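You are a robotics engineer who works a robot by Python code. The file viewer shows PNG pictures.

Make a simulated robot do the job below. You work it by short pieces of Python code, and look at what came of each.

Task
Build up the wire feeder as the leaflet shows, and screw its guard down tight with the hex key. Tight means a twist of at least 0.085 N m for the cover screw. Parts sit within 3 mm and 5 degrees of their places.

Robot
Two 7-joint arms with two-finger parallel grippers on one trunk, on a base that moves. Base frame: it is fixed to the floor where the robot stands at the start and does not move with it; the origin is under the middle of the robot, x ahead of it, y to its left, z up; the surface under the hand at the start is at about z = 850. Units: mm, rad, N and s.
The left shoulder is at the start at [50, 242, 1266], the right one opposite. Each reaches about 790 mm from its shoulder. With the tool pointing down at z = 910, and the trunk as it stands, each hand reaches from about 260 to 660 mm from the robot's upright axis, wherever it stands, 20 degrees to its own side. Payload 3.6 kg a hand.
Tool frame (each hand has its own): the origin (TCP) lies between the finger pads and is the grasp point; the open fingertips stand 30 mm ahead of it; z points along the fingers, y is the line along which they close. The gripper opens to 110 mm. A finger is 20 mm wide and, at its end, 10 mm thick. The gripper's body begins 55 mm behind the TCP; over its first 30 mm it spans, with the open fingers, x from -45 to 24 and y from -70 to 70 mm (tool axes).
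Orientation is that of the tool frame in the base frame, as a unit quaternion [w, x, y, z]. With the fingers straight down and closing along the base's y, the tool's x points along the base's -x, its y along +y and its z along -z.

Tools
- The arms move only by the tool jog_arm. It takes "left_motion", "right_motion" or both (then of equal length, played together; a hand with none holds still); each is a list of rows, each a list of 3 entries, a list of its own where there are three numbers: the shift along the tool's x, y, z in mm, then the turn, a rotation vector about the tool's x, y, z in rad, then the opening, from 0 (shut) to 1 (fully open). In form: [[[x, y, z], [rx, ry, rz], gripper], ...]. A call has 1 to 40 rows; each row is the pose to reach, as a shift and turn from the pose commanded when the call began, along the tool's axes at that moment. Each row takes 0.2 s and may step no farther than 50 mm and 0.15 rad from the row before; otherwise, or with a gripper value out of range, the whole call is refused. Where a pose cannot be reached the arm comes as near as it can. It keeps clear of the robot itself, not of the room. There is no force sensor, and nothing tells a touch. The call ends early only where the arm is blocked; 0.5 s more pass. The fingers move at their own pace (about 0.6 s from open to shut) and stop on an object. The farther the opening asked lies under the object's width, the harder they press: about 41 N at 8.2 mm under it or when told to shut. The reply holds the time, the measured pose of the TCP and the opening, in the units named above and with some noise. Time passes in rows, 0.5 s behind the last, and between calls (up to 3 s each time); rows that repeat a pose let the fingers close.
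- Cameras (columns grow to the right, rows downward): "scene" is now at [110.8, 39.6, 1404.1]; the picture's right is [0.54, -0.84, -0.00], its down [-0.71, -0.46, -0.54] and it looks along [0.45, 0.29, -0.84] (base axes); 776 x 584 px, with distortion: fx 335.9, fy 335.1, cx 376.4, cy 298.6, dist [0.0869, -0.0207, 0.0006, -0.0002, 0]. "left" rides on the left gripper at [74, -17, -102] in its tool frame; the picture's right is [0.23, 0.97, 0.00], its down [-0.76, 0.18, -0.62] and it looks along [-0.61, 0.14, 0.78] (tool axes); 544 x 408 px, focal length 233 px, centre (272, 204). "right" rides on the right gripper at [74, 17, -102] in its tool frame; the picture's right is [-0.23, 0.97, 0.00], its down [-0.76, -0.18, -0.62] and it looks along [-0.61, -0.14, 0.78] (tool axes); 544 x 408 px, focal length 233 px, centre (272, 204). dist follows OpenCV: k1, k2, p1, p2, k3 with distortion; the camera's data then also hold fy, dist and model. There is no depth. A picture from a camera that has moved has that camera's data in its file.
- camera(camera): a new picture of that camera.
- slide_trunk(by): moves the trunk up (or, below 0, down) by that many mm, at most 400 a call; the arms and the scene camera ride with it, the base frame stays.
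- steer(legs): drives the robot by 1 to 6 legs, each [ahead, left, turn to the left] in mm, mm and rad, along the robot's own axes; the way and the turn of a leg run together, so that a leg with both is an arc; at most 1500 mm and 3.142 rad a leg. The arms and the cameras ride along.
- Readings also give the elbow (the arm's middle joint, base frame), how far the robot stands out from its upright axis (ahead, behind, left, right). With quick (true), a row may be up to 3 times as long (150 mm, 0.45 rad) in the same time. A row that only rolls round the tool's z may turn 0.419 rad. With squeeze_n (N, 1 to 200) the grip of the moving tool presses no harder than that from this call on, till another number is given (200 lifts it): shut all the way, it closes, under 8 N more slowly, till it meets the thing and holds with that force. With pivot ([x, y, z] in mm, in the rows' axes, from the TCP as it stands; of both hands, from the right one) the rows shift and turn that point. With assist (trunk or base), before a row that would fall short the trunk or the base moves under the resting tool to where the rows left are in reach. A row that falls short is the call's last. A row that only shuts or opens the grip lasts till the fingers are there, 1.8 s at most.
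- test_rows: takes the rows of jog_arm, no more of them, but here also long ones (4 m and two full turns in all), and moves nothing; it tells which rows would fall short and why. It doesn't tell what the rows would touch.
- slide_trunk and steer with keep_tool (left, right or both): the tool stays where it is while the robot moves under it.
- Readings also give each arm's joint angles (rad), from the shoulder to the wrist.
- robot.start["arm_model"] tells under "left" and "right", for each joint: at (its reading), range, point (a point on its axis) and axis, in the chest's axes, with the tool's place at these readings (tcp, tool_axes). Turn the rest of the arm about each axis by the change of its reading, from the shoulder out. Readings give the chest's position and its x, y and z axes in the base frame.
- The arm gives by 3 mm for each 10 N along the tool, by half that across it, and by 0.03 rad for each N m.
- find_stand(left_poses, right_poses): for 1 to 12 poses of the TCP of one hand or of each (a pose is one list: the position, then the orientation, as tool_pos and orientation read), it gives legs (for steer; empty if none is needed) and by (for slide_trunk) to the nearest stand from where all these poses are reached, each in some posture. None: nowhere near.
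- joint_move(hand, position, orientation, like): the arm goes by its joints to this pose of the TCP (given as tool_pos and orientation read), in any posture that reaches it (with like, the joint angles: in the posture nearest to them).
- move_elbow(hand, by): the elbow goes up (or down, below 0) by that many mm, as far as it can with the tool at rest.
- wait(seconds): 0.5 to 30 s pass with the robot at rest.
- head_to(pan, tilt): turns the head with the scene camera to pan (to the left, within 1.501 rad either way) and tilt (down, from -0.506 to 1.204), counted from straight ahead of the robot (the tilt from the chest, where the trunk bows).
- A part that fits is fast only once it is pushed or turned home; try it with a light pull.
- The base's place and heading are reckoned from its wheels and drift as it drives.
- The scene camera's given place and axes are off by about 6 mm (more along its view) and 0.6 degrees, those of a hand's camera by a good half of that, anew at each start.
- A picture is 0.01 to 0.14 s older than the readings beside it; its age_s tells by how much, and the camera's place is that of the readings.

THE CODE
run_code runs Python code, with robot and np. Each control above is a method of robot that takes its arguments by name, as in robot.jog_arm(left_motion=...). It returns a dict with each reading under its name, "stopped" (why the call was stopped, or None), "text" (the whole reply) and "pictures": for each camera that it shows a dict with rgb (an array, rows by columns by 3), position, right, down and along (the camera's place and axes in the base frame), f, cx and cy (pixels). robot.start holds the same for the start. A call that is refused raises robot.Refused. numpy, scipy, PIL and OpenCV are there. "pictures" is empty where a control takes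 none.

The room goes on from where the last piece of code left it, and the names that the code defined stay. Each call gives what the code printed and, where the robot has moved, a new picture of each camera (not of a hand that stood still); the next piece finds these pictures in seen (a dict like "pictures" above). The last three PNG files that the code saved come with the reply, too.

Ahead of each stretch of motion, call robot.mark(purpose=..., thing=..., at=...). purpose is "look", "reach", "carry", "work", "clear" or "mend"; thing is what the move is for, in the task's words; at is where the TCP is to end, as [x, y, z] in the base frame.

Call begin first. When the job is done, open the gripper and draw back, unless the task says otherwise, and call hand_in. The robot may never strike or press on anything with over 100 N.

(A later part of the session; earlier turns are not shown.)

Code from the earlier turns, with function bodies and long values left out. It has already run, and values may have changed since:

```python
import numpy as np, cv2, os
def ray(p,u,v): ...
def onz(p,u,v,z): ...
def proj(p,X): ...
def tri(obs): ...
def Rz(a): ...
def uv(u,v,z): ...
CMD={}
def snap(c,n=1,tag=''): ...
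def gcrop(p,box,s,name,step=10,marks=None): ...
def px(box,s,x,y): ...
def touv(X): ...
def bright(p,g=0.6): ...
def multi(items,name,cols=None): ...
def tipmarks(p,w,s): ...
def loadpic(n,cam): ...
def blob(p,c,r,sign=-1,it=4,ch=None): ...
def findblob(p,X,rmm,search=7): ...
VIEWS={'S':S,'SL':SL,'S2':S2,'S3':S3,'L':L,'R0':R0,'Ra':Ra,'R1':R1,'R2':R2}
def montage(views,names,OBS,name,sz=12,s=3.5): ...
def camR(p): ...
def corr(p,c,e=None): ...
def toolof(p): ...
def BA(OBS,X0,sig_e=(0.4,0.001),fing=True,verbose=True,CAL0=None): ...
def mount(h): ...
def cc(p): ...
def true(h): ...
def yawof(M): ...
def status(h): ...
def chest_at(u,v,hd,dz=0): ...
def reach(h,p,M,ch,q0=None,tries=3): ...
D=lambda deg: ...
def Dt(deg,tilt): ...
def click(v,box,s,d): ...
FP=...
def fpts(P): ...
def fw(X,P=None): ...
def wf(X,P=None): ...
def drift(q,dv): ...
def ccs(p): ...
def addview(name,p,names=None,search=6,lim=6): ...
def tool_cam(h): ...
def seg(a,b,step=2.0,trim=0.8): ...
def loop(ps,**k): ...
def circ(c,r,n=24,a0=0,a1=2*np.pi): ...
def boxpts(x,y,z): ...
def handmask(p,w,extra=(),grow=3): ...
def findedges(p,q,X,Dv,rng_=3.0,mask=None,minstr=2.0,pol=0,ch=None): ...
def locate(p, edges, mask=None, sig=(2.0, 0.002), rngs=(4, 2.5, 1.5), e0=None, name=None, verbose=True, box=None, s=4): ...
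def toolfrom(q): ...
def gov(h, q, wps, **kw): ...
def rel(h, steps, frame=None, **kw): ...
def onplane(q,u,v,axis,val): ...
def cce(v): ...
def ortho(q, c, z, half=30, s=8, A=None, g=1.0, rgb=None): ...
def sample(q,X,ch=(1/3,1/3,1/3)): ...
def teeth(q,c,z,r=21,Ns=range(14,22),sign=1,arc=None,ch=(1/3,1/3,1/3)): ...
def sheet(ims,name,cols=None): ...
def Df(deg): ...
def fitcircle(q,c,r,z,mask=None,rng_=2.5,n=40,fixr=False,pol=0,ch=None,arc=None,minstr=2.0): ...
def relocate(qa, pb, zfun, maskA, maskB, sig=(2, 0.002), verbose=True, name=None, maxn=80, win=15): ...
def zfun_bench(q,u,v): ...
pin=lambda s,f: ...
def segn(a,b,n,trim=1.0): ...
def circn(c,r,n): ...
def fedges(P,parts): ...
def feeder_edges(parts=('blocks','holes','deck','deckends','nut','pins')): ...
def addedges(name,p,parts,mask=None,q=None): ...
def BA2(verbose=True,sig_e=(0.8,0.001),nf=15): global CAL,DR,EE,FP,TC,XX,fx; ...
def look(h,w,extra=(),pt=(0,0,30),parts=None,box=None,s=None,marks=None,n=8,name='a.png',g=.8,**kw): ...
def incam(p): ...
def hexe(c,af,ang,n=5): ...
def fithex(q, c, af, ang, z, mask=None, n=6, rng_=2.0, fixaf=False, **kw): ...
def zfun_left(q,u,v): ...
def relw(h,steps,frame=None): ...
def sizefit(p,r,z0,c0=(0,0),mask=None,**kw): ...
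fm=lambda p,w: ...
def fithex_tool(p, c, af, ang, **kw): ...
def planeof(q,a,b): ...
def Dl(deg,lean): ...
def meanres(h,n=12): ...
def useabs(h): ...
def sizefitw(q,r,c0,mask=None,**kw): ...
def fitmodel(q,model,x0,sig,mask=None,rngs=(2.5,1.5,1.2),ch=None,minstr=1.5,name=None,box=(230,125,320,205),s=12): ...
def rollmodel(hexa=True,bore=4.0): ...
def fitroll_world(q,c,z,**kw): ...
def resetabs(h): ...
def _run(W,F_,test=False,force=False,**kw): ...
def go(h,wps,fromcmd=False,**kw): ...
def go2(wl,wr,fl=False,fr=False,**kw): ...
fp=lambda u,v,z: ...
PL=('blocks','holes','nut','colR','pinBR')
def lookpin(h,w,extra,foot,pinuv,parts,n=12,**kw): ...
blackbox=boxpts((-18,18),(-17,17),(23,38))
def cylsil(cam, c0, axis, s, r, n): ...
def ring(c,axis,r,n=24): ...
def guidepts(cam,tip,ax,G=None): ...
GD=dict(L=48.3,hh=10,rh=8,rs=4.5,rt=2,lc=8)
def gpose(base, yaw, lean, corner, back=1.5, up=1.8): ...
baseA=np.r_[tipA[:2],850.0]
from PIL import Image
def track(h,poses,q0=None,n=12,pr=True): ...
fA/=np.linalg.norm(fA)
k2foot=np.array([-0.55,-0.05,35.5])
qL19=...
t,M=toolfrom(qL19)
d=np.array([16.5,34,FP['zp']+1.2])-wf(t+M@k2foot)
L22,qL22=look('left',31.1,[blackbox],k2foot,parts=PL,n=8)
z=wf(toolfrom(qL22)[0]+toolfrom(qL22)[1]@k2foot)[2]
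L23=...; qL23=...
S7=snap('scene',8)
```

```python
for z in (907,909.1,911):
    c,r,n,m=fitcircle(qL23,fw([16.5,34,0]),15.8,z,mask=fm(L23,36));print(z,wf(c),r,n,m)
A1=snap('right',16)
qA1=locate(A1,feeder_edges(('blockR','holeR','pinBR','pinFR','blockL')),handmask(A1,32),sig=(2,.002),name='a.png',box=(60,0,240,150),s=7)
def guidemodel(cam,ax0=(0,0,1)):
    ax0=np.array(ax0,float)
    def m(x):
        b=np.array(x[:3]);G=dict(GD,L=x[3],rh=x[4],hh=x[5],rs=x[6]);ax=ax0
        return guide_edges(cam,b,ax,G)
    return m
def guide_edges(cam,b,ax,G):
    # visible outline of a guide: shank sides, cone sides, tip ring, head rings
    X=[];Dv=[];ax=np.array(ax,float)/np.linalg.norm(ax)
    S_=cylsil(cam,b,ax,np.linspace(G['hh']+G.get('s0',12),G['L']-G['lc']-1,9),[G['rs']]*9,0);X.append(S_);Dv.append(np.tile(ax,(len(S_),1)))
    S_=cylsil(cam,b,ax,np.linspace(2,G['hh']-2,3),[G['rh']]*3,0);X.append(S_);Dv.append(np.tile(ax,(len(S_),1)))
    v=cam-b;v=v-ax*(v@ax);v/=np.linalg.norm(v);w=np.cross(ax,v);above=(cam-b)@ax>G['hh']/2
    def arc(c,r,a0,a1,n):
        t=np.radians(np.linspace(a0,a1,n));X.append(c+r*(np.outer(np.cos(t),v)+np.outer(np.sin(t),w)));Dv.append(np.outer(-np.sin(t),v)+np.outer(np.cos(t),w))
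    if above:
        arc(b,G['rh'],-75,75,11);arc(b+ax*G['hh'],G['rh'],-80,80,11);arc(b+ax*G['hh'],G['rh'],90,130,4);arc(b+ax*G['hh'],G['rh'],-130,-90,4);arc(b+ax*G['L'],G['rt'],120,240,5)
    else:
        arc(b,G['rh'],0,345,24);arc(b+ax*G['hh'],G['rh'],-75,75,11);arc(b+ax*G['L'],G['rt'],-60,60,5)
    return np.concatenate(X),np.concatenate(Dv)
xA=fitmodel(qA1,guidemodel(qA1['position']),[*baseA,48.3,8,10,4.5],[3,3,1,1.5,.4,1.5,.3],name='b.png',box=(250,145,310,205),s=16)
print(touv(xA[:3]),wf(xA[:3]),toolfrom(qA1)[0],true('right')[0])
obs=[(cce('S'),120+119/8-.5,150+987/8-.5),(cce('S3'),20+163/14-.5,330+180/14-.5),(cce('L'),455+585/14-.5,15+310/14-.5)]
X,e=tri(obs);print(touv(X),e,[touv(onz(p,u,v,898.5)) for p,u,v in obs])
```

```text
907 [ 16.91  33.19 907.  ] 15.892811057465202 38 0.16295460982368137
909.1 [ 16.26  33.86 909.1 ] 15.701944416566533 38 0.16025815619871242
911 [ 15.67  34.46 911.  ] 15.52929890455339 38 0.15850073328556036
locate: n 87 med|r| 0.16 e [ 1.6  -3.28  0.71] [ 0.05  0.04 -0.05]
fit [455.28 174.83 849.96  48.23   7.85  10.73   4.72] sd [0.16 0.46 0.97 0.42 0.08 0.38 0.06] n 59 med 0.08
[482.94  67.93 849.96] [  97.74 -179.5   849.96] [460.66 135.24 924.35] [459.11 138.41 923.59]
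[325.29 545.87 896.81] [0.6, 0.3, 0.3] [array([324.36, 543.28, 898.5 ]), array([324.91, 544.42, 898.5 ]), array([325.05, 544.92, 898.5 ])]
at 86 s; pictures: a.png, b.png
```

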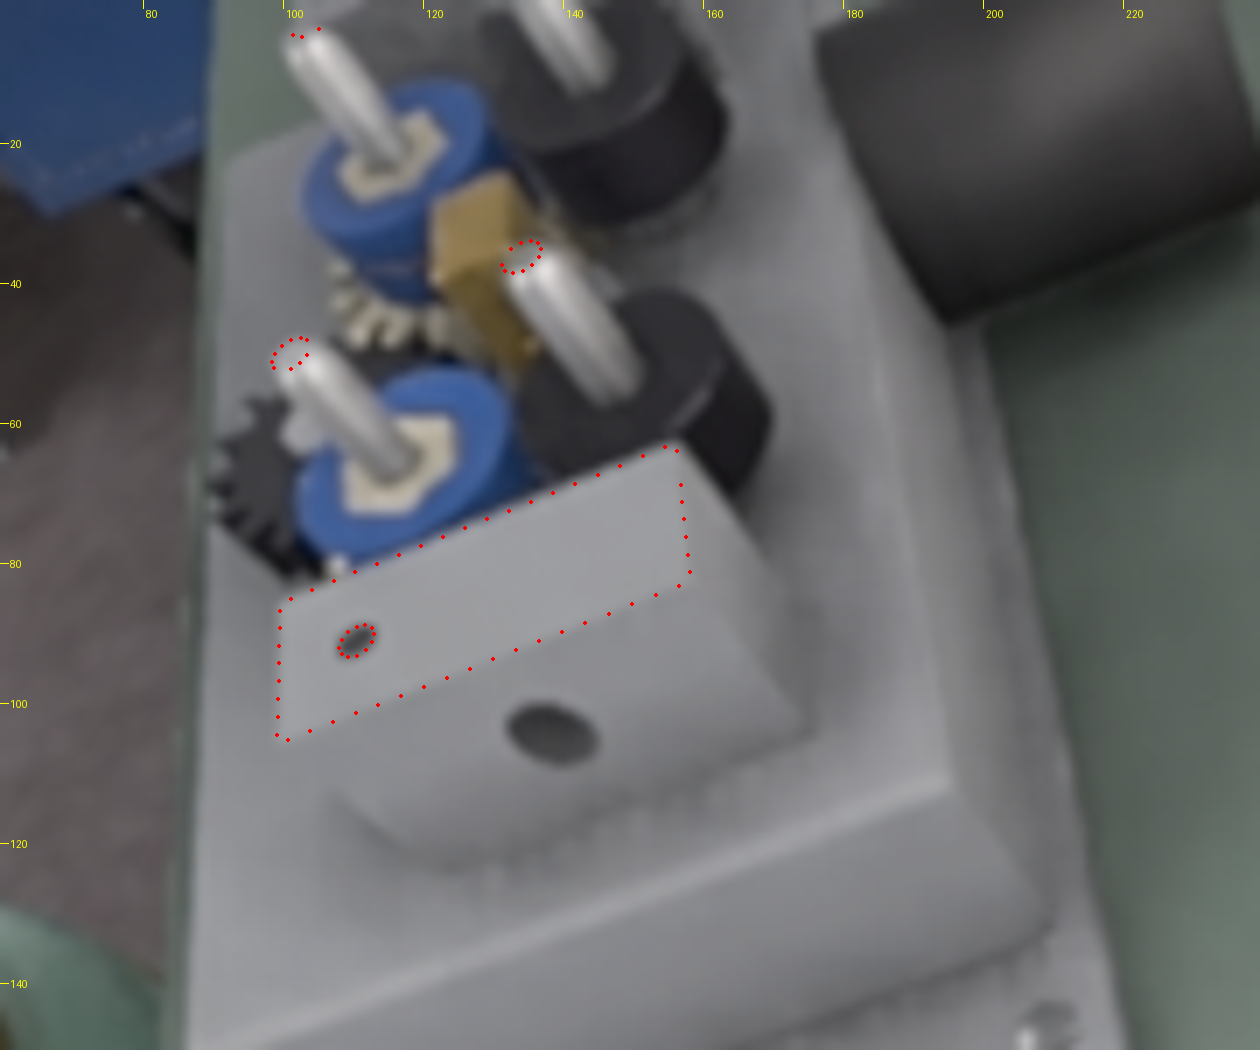

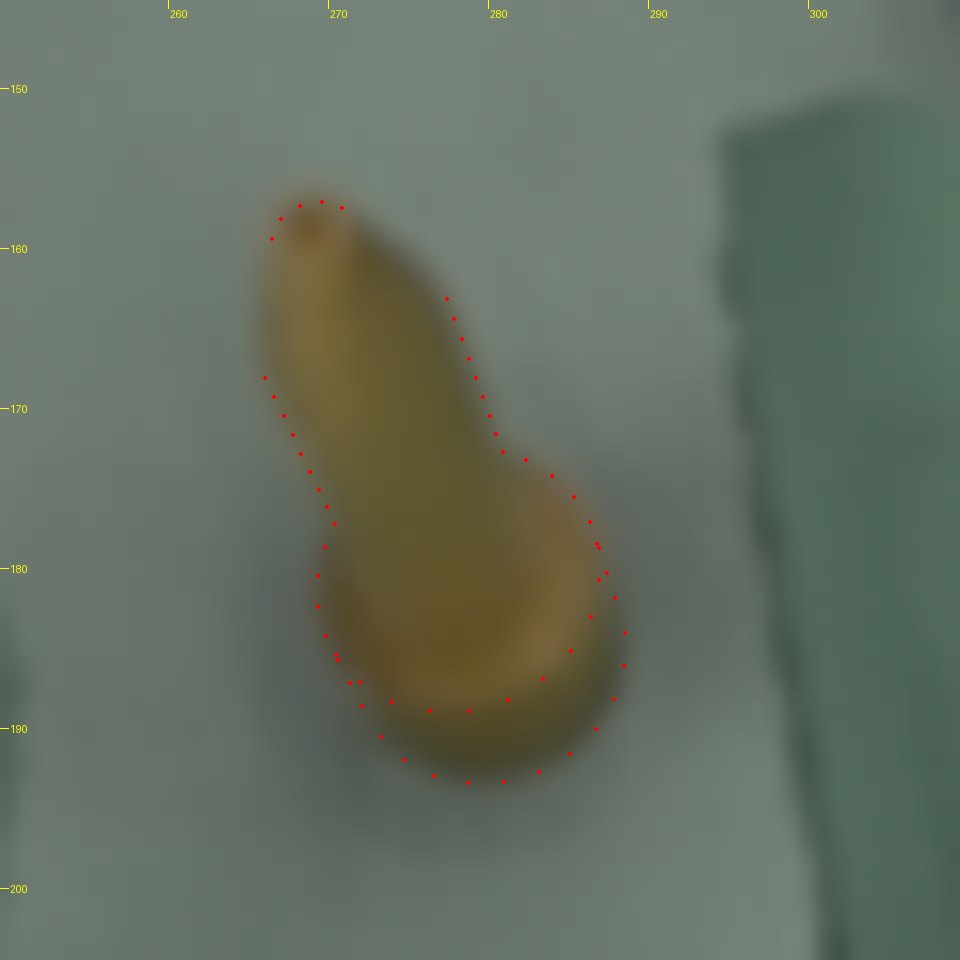

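```python
def holemodel(side):
    def m(x):
        X,Dv=ring([x[0],side*FP['vo'],x[1]],[0,1,0],x[2],28);return fw(X),Dv@Rz(FP['a']).T
    return m
hR=fitmodel(qA1,holemodel(-1),[0,903.2,4.8],[2,2,1],name='a.png',box=(120,90,160,120),s=25)
bx=(60,0,240,150)
for x,y in [(810,735),(445,866),(640,800)]: print(onplane(qA1,*px(bx,7,x,y),1,-FP['vo']))
for x,y in [(948,778),(500,955)]: print('deck edge',[onplane(qA1,*px(bx,7,x,y),2,z) for z in (887.5,891)])
print('feeder plate corner',[onplane(qA1,220.5,153,2,z) for z in (850,853)])
```

```text
fit [ -0.05 903.     4.94] sd [0.08 0.08 0.06] n 28 med 0.06
[ 27.54 -85.09 889.69]
[-26.55 -85.09 890.86]
[  2.17 -85.09 889.66]
deck edge [array([ 44.57, -98.46, 887.5 ]), array([  45.95, -102.28,  891.  ])]
deck edge [array([ -21.52, -100.  ,  887.5 ]), array([ -18.67, -103.79,  891.  ])]
feeder plate corner [array([  48.92, -123.76,  850.  ]), array([  49.81, -126.02,  853.  ])]
at 86 s; pictures: a.png
```

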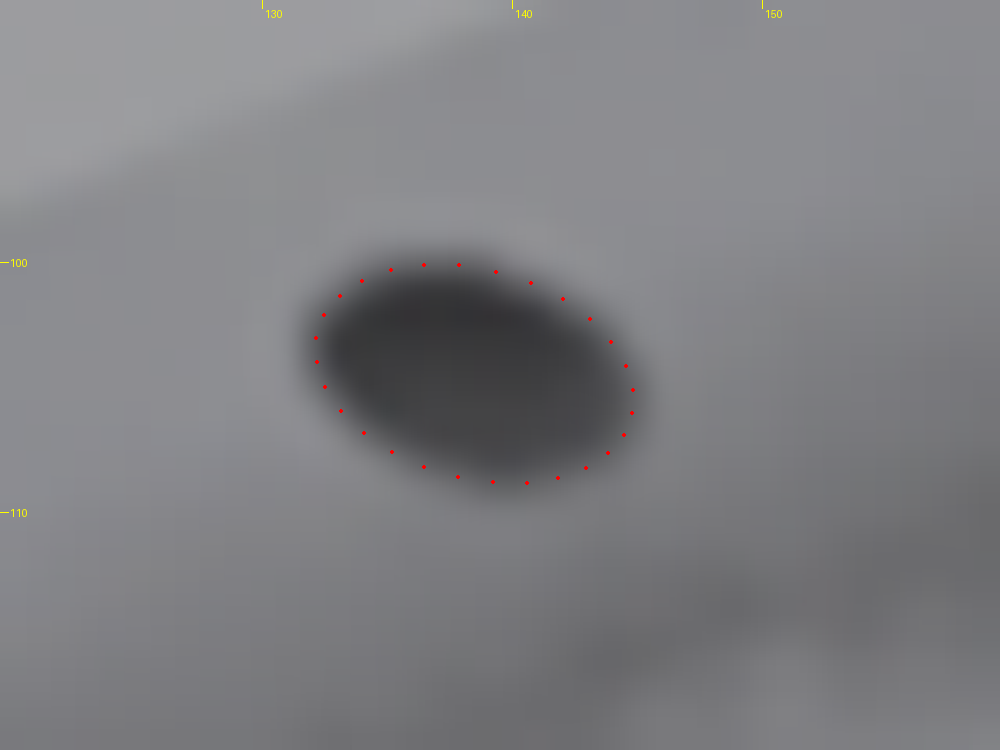

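```python
baseA=np.array([xA[0],xA[1],850.]);GD.update(hh=10.5,rh=7.9,rs=4.6)
pA,MA=gpose(baseA,-98,58,-9.1,back=1.5,up=3.2)
baseB=uv(325,545,849.5);pB,MB=gpose(baseB,-90,-78,9.1,back=4,up=2);fB=MB[:,2]*[1,1,0];fB/=np.linalg.norm(fB)
hovB=pB-22*fB+[0,0,55]
CMD['right']=toolfrom(qA1);useabs('left')
wl=[dict(p=fw([34,110,988]),M=Dl(-66,-14),n=2),dict(p=fw([10,230,985]),M=Dl(-80,-46),g=0.3,n=5),dict(p=hovB+[0,0,18],M=Dl(-88,-72),n=4),dict(p=hovB,M=MB,n=2)]
track('left',[(w['p'],w['M']) for w in wl]+[(pB,MB)])
for w in wl: print('cam',np.round(touv(w['p']+w['M']@[74,-17,-102])),'tcp',np.round(touv(w['p'])))
wr=[dict(p=pA-6*fA+[0,0,12],M=MA,n=3),dict(p=pA,n=2)]
go2(wl,wr,True,True,test=True)
Image.fromarray(VIEWS['SL']['rgb']).resize((1552,1168),Image.LANCZOS).save('a.png')
```

```text
q [ 1.15  1.03 -1.48  2.48  1.5  -1.64  1.13] e 0.012 elbow [ 441.  685. 1185.] wrist [ 406.  398. 1171.]
  q [ 0.26  1.86 -1.14  2.46 -0.31  0.07  1.13] e 0.093 elbow [ 306.  791. 1334.] wrist [ 375.  613. 1117.]
  q [ 1.08  1.79 -2.35  1.88 -0.18  1.2  -0.12] e 0.000 elbow [ 259.  811. 1278.] wrist [320. 771. 998.]
  q [ 1.09  1.61 -2.47  1.74 -0.1   1.4  -0.34] e 0.000 elbow [ 300.  799. 1248.] wrist [326. 776. 961.]
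  q [ 0.95  1.33 -2.51  1.6   0.14  1.47 -0.58] e 0.000 elbow [ 353.  766. 1194.] wrist [326. 754. 906.]
cam [ 367.  439. 1069.] tcp [421. 358. 988.]
cam [ 360.  598. 1003.] tcp [398. 478. 985.]
cam [305. 710. 901.] tcp [325. 590. 940.]
cam [309. 706. 870.] tcp [325. 590. 922.]
[13, 5] left hand would fall short: row 3, 4, 5, 6, 7, 8, 9, 10, 11, 12, 13 (row 3: joint 4 at its end (1 is at the shoulder); short by 18.0 mm and 0.087 rad; another posture of the arm reaches the last pose; with assist the robot looks for a place from which the rows are in reach)
at 86 s; pictures: scene, a.png
```

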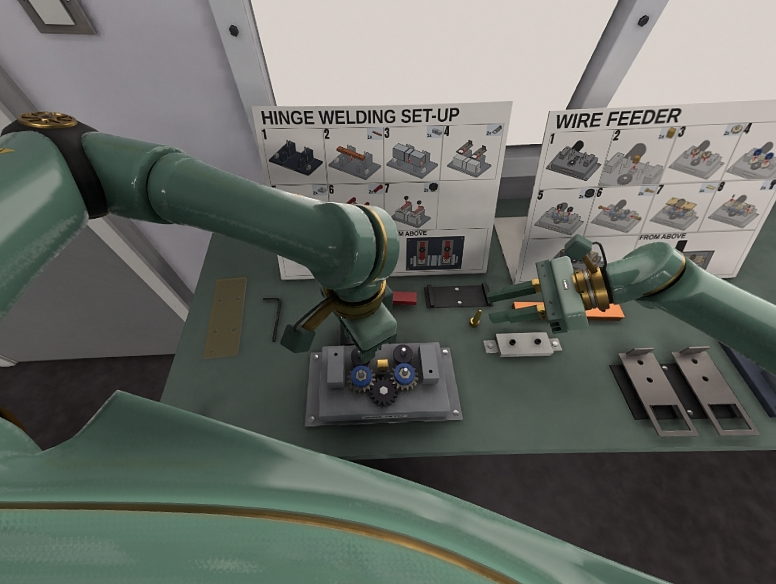

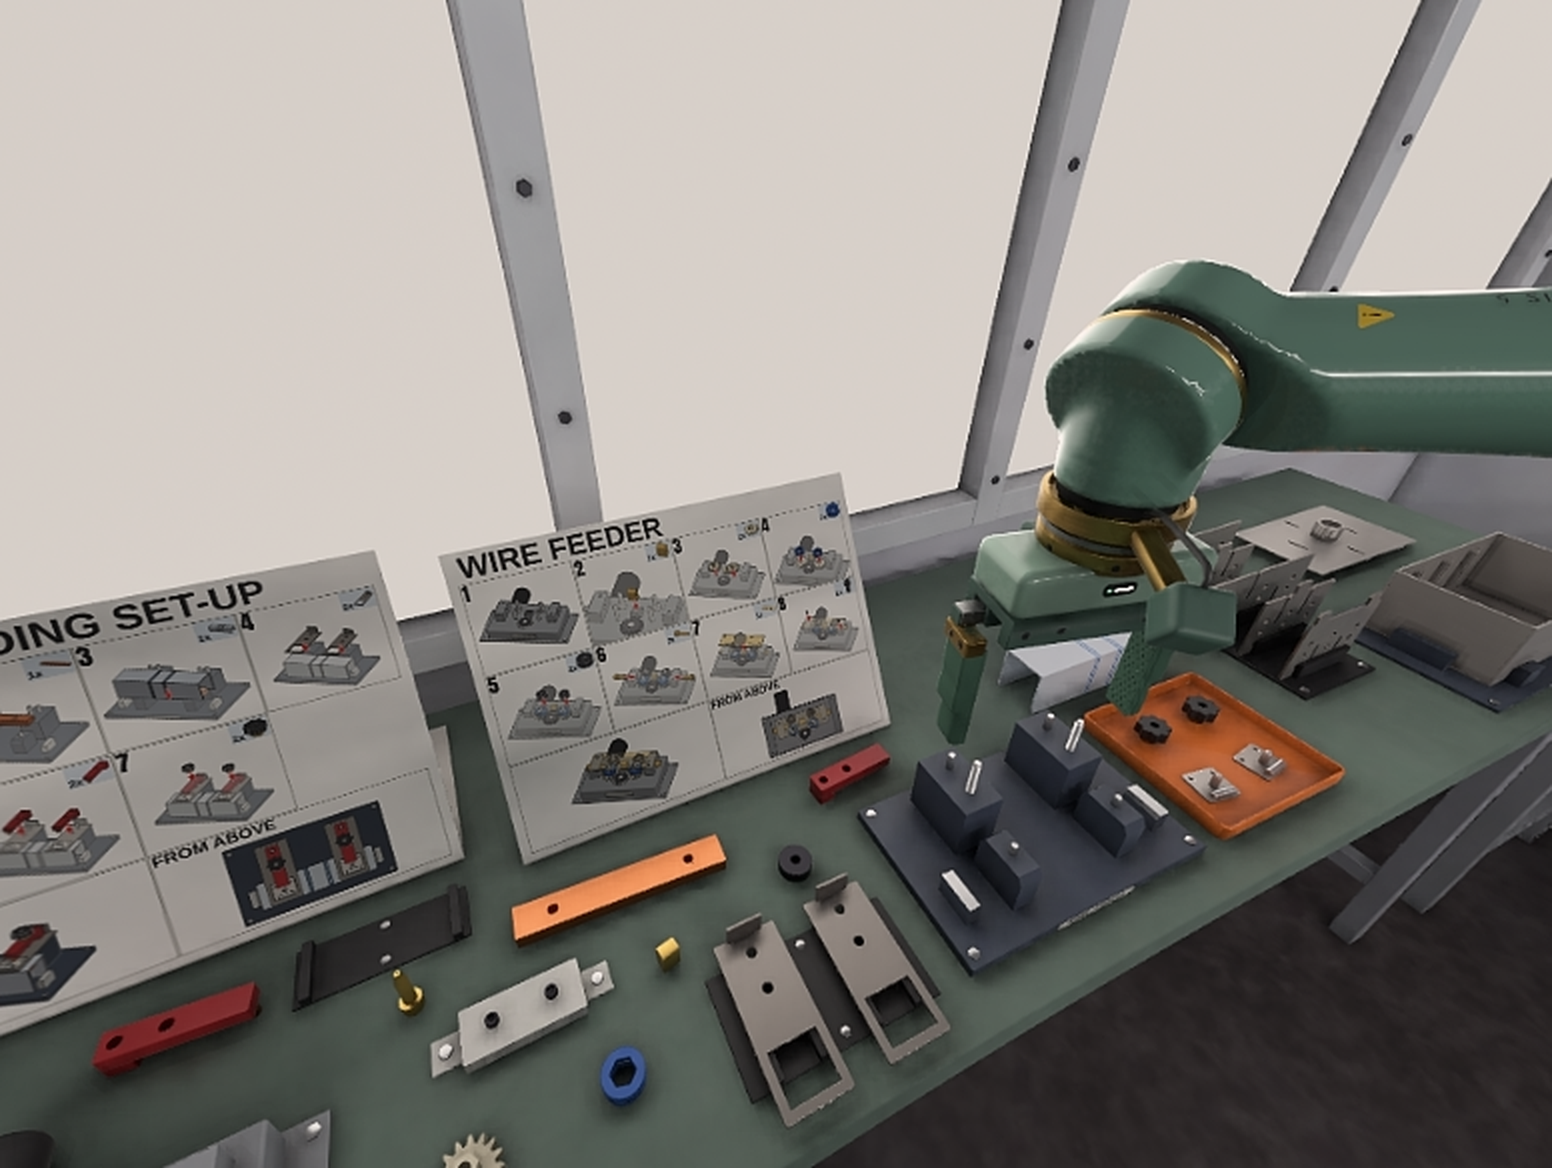

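```python
wl=[dict(p=uv(440,355,982),M=Dl(-66,-8),n=2),dict(p=uv(455,440,950),M=Dl(-74,-24),g=0.3,n=3),dict(p=uv(425,520,936),M=Dl(-82,-47),n=4),dict(p=uv(365,575,932),M=Dl(-88,-69),n=3),dict(p=hovB,M=MB,n=2)]
track('left',[(w['p'],w['M']) for w in wl]+[(pB,MB)])
for w in wl: print('cam',np.round(touv(w['p']+w['M']@[74,-17,-102])),'tcp',np.round(touv(w['p'])))
go2(wl,wr,True,True,test=True)
Image.fromarray(VIEWS['S']['rgb']).resize((1552,1168),Image.LANCZOS).save('a.png')
Image.fromarray(VIEWS['L']['rgb']).resize((1088,816),Image.LANCZOS).save('b.png')
```

```text
q [ 1.23  0.97 -1.52  2.38  1.64 -1.71  1.13] e 0.000 elbow [ 456.  667. 1190.] wrist [ 429.  379. 1170.]
  q [ 0.96  1.45 -1.47  2.39  1.28 -0.96  0.35] e 0.000 elbow [ 356.  772. 1230.] wrist [ 434.  515. 1124.]
  q [ 1.06  1.75 -1.9   2.18  2.62 -0.37 -1.73] e 0.000 elbow [ 280.  806. 1279.] wrist [ 406.  658. 1066.]
  q [ 1.91  2.23 -2.54  1.95  2.83 -1.27 -1.73] e 0.075 elbow [ 132.  800. 1202.] wrist [ 356.  757. 1025.]
  q [ 2.19  2.54 -2.54  1.79  2.83 -1.81 -1.45] e 0.069 elbow [  79.  750. 1123.] wrist [330. 781. 983.]
  q [ 2.24  2.54 -2.54  1.74  2.79 -1.85 -1.42] e 0.242 elbow [  85.  748. 1114.] wrist [337. 789. 977.]
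cam [ 389.  428. 1073.] tcp [440. 355. 982.]
cam [ 409.  540. 1013.] tcp [455. 440. 950.]
cam [392. 642. 951.] tcp [425. 520. 936.]
cam [345. 696. 899.] tcp [365. 575. 932.]
cam [309. 706. 870.] tcp [325. 590. 922.]
[14, 5] every row is in reach
at 86 s; pictures: scene, a.png, b.png
```

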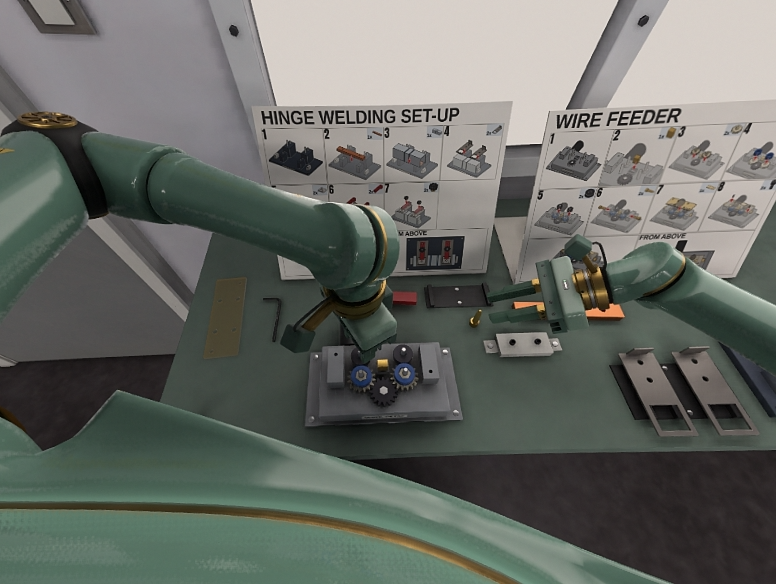

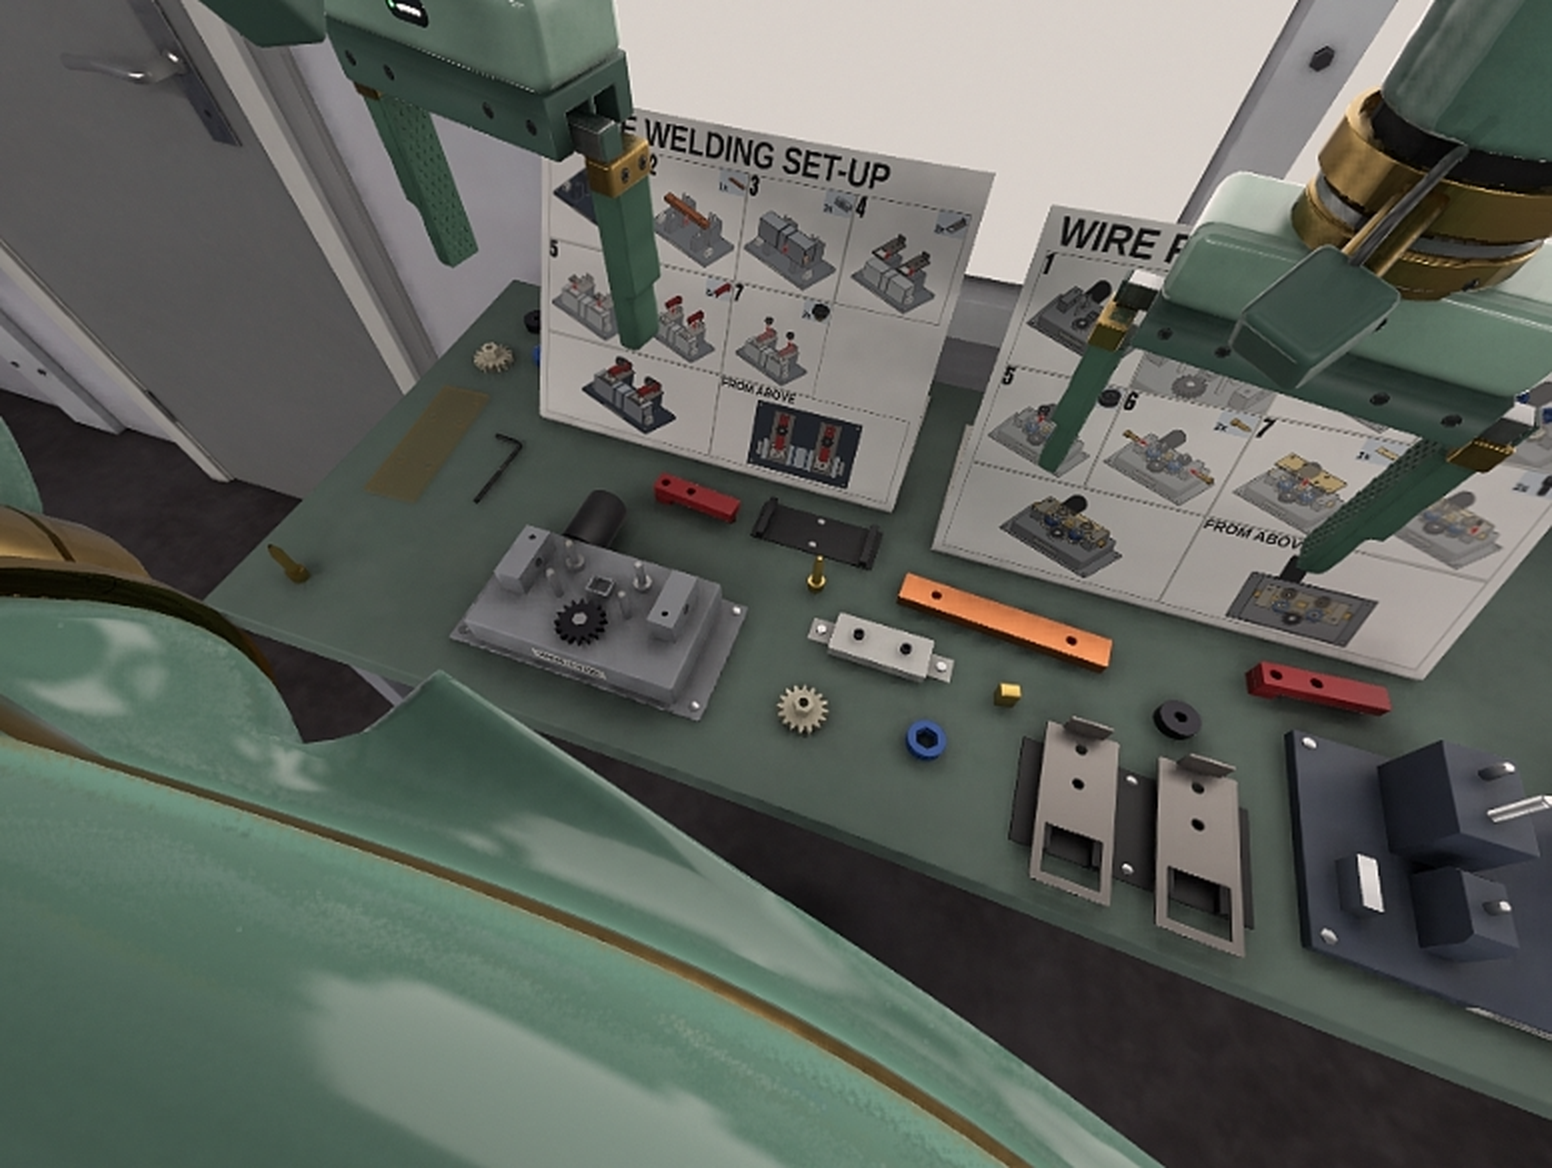

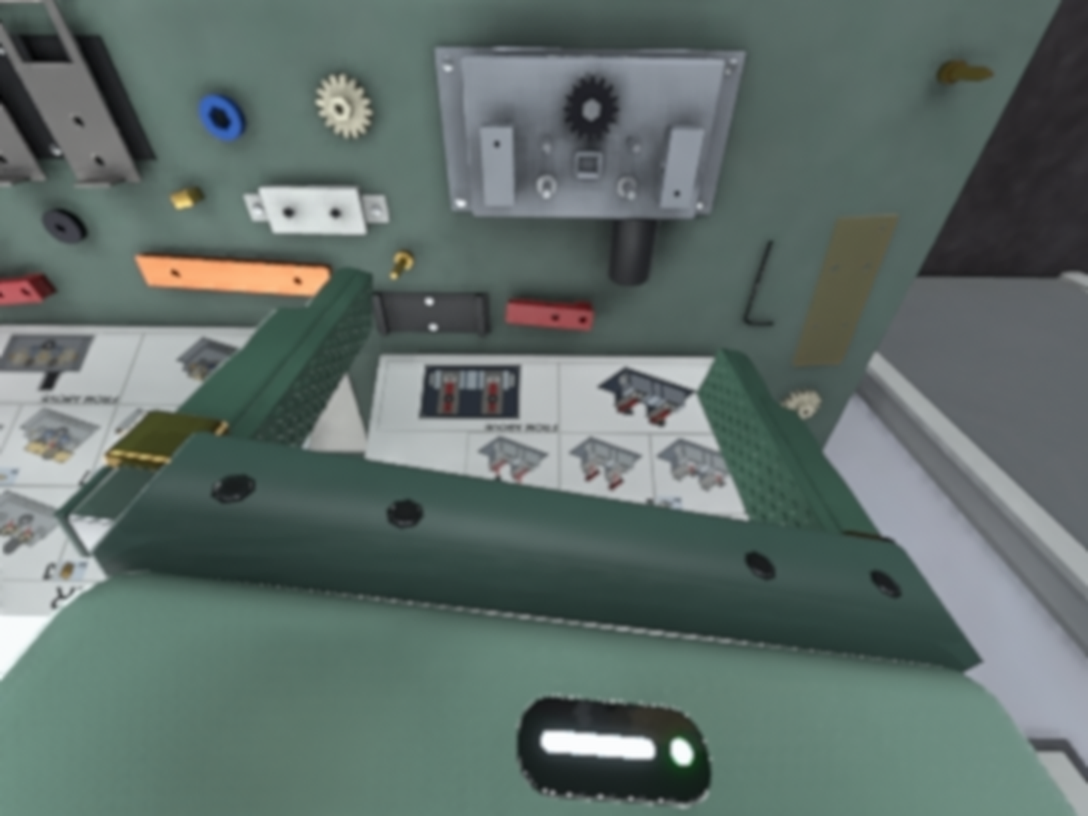

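```python
def Bpath(yaw,lean=-78):
    p_,M_=gpose(baseB,yaw,lean,9.1,back=4,up=2);f=M_[:,2]*[1,1,0];f/=np.linalg.norm(f);hov=p_-22*f+[0,0,55]
    y=lambda s:-60+(yaw+60)*s
    W=[dict(p=uv(440,355,982),M=Dl(y(.15),-8),n=2),dict(p=uv(455,440,950),M=Dl(y(.4),-24),g=0.3,n=3),dict(p=uv(420,520,936),M=Dl(y(.7),-47),n=4),dict(p=(uv(420,520,936)+hov)/2+uv(0,10,3),M=Dl(y(.92),-69),n=4),dict(p=hov,M=M_,n=2)]
    return W,p_,M_
for yaw in (-60,-75,-90,-110,-130,-150):
    W,p_,M_=Bpath(yaw);print(yaw)
    qs=track('left',[(w['p'],w['M']) for w in W]+[(p_,M_)],pr=False);print(np.round(qs[2],2),np.round(qs[-2],2),np.round(qs[-1],2))
    back=[dict(p=p_,n=1),dict(p=p_+[0,0,60],n=1)]+[dict(w,n=1) for w in W[-2:0:-1]]+[dict(p=fw([0,150,935]),M=Dl(-90,12),n=1)]
    go('left',W+back,True,test=True)
```

```text
-60
[ 1.33  1.84 -2.27  2.34 -0.3  -0.06  1.17] [ 0.78  1.51 -2.54  1.91  0.49  1.61 -0.96] [ 0.69  1.27 -2.5   1.76  0.61  1.72 -1.06]
[21] every row is in reach
-75
[ 0.35  1.77 -1.37  2.27  0.85  0.19 -0.11] [ 0.14  1.59 -1.72  1.83  0.23  1.45 -0.64] [ 0.16  1.41 -1.71  1.68  0.28  1.4  -0.62]
[21] every row is in reach
-90
[ 1.09  1.77 -1.94  2.2   2.61 -0.35 -1.73] [ 2.19  2.54 -2.54  1.79  2.83 -1.81 -1.45] [ 2.24  2.54 -2.54  1.74  2.79 -1.85 -1.42]
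[21] every row is in reach
-110
[ 0.93  1.71 -1.72  2.11  2.62 -0.6  -1.72] [ 2.41  2.54 -2.54  1.79  2.83 -2.22 -1.13] [ 2.42  2.54 -2.54  1.72  2.83 -2.27 -1.16]
[21] left hand would fall short: row 15, 17 (row 15: joint 5 at its end (1 is at the shoulder); short by 12.0 mm and 0.052 rad; another posture of the arm reaches the last pose; with assist the robot looks for a place from which the rows are in reach)
-130
[ 0.86  1.64 -1.58  2.03  2.6  -0.86 -1.67] [ 1.75  1.78 -2.54  1.94  2.83 -1.51 -1.87] [ 1.54  1.58 -2.54  1.92  2.83 -1.24 -2.11]
[21] left hand would fall short: row 14, 15, 16, 17, 18 (row 14: joint 5 at its end (1 is at the shoulder); short by 13.0 mm and 0.07 rad; another posture of the arm reaches the last pose; with assist the robot looks for a place from which the rows are in reach)
-150
[ 0.85  1.56 -1.49  1.96  2.58 -1.12 -1.64] [-0.32  1.37 -0.39  1.56  2.83 -1.93 -1.75] [-0.09  1.04 -0.49  1.4   2.83 -2.23 -1.53]
[21] left hand would fall short: row 13, 14, 15, 16, 17, 18 (row 13: joint 5 at its end (1 is at the shoulder); short by 5.0 mm and 0.052 rad; another posture of the arm reaches the last pose; with assist the robot looks for a place from which the rows are in reach)
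at 86 s; pictures: scene
```

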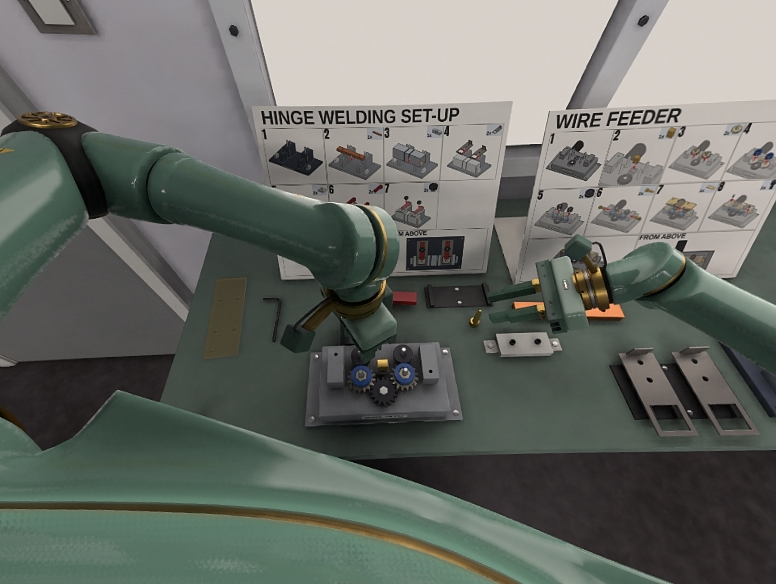

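```python
wl,pB,MB=Bpath(-74);fB=MB[:,2]*[1,1,0];fB/=np.linalg.norm(fB)
wr=[dict(p=pA-6*fA+[0,0,12],M=MA,n=4),dict(p=pA,n=3)]
robot.mark(purpose='reach',thing='wire guides',at=[float(a) for a in pA])
go2(wl,wr,True,True)
A2=snap('right',14)
qA2=locate(A2,feeder_edges(('blockR','holeR')),handmask(A2,32),sig=(2,.001))
print(toolfrom(qA2)[0]-pA, true('right')[0]-pA)
gcrop(bright(A2,.8),(200,90,350,240),8,'a.png',marks=proj(qA2,guidepts(qA2['position'],baseA+[0,0,48.3],[0,0,1])))
Bv1=snap('left',14);qq=ccs(Bv1)
gcrop(bright(Bv1,.8),(190,60,360,230),7,'b.png',marks=proj(qq,guidepts(qq['position'],baseB+[0,0,48.3],[0,0,1])))
```

```text
left true [173.09 641.9  923.4 ] yaw -61.49 | off [ 0.79 -2.14  1.76] deg [ 0.24  0.23 -0.11] | read-true [ 0.31 -0.1  -2.3 ] w 32.6 q [ 0.18  1.59 -1.76  1.85  0.26  1.42 -0.64] t 89.8
     abs residual [-2.53 -7.4   1.27]
right true [454.14 156.93 876.31] yaw -85.72 | off [-2.69  1.15 -0.5 ] deg [-0.07 -0.35 -0.34] | read-true [0.66 1.27 0.39] w 32.0 q [ 0.99  0.57 -1.41  1.17 -1.19  1.16 -2.03] t 89.8
     abs residual [-0.61  1.53  1.71]
locate: n 64 med|r| 0.08 e [-0.31 -1.5   1.04] [-0.01  0.02  0.  ]
[-3.03 -0.37  0.53] [-2.69  1.15 -0.5 ]
at 90 s; pictures: scene, right, left, a.png, b.png
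```

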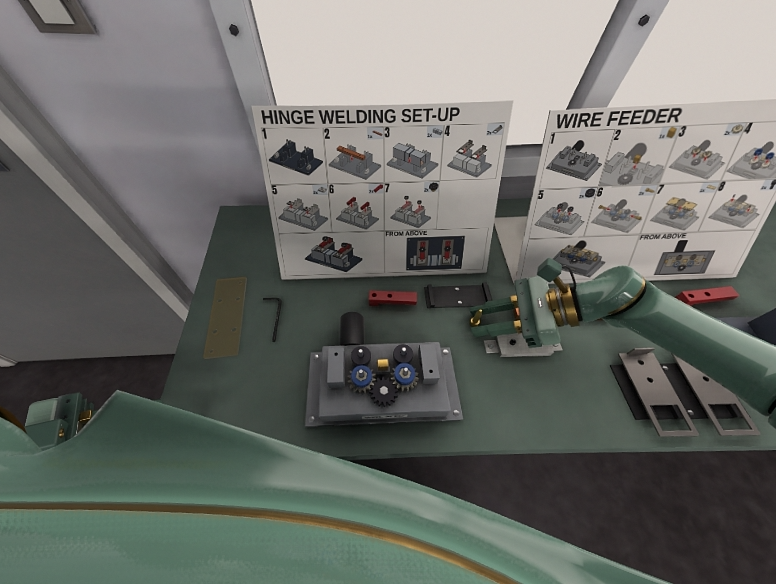

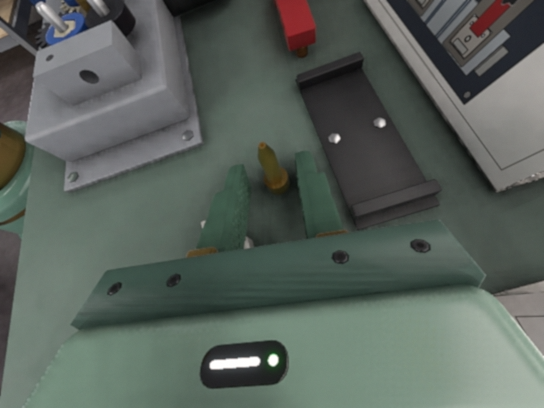

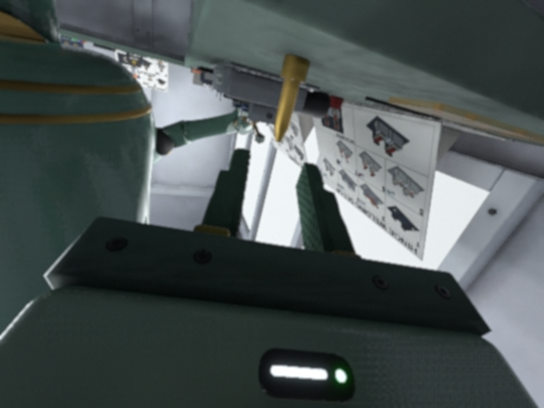

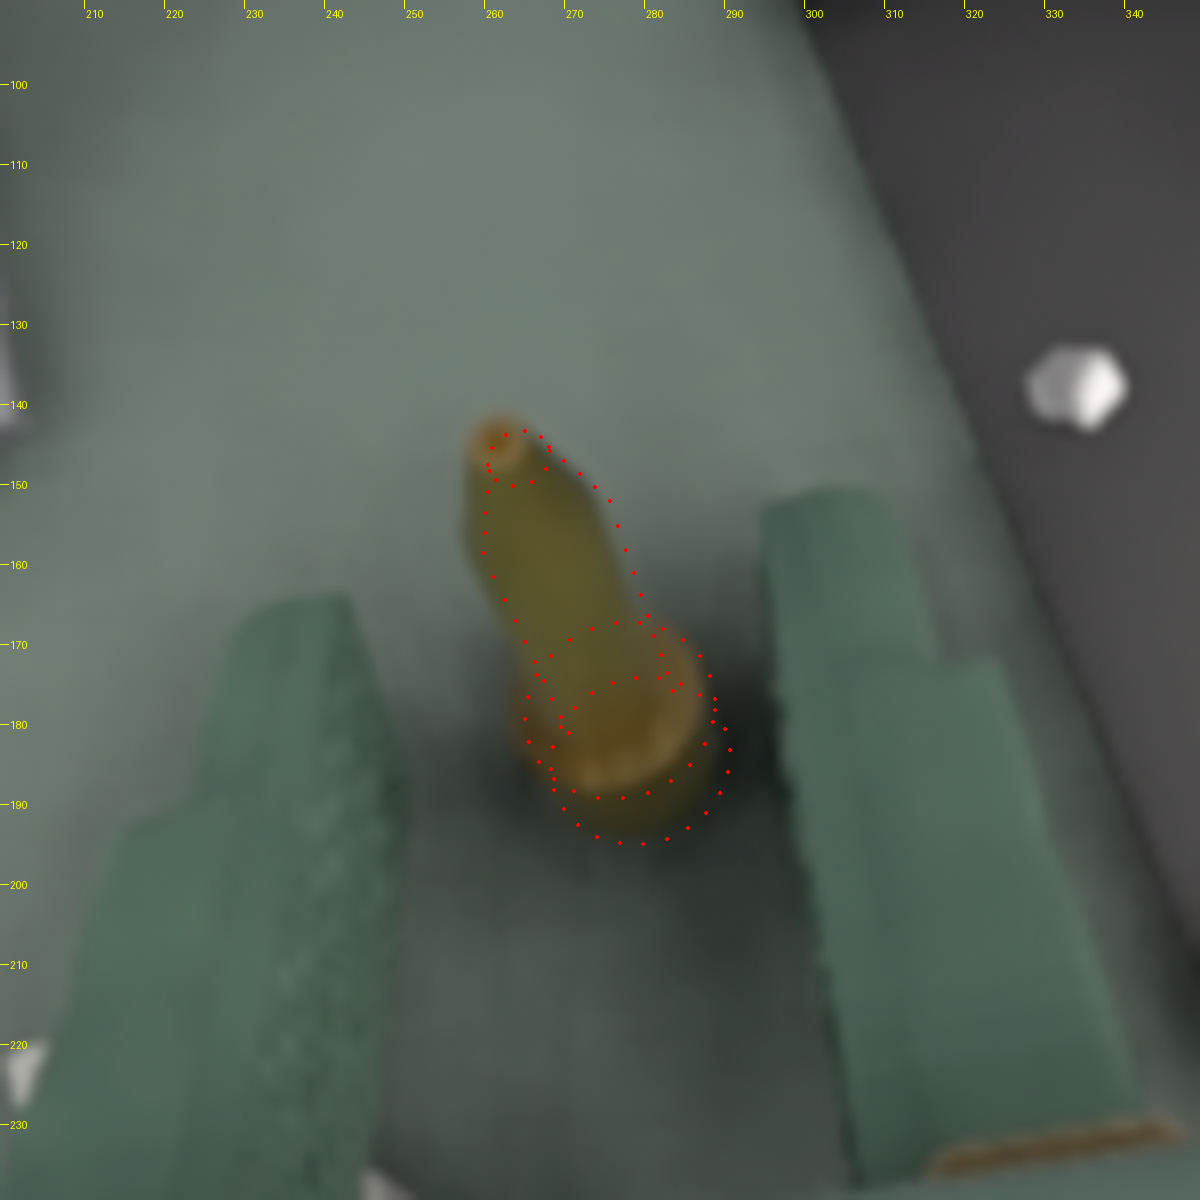

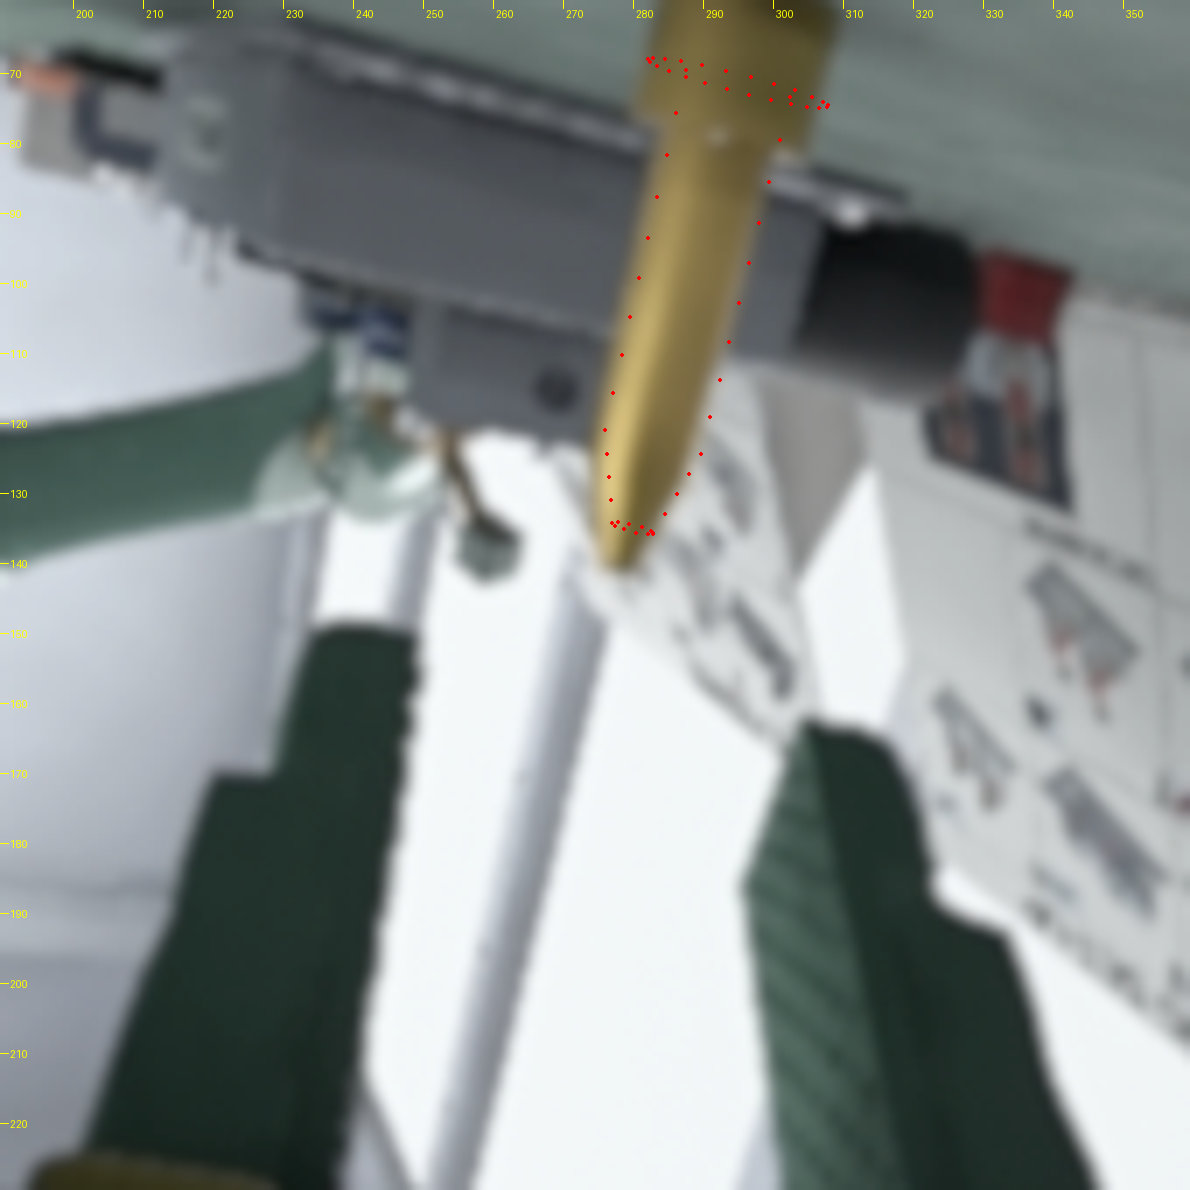

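```python
gcrop(bright(Bv1,.8),(255,40,330,150),11,'a.png',marks=proj(qq,guidepts(qq['position'],baseB+[0,0,48.3],[0,0,1])))
def sidemodel(cam):
    def m(x):
        b=np.array(x[:3]);L_,rh,hh,rs,lc,rt=x[3:9];ax=np.array([0,0,1.]);X=[];Dv=[]
        for ss,rr in [(np.linspace(hh+2,L_-lc-1,12),[rs]*12),(np.linspace(1.5,hh-1.5,5),[rh]*5)]:
            S_=cylsil(cam,b,ax,ss,rr,0);X.append(S_);Dv.append(np.tile(ax,(len(S_),1)))
        S_=cylsil(cam,b,ax,np.linspace(L_-lc+1.5,L_-1.5,4),rs+(rt-rs)*np.linspace(1.5,lc-1.5,4)/lc,0);X.append(S_);Dv.append(np.r_[np.tile(S_[3]-S_[0],(4,1)),np.tile(S_[7]-S_[4],(4,1))]/5)
        v=cam-b;v[2]=0;v/=np.linalg.norm(v);w=np.cross(ax,v)
        def arc(c,r,a0,a1,n):
            t=np.radians(np.linspace(a0,a1,n));X.append(c+r*(np.outer(np.cos(t),v)+np.outer(np.sin(t),w)));Dv.append(np.outer(-np.sin(t),v)+np.outer(np.cos(t),w))
        arc(b,rh,-55,55,9);arc(b+ax*hh,rh,115,135,3);arc(b+ax*hh,rh,-135,-115,3);arc(b+ax*L_,rt,-25,25,3)
        return np.concatenate(X),np.concatenate(Dv)
    return m
b0=onz(qq,297,57,852)
d=ray(qq,278,141);tipB=d[0]+d[1]*((baseB-d[0])[:2]@d[1][:2])/(d[1][:2]@d[1][:2]);print('tip',touv(tipB))
xB=fitmodel(qq,sidemodel(qq['position']),[tipB[0],tipB[1],851,50,8,13,4.6,8,2],[1,1,3,3,1,3,1,3,1],rngs=(4,2.5,1.5,1.2),name='b.png',box=(255,40,330,150),s=11)
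print(touv(xB[:3]))
```

```text
tip [324.72 544.89 901.91]
fit [193.67 603.81 852.82  49.02   7.62  11.23   4.97  16.81   2.06] sd [0.58 0.83 0.15 0.34 0.08 0.34 0.07 1.08 0.2 ] n 60 med 0.28
[324.54 544.77 852.82]
at 90 s; pictures: a.png, b.png
```

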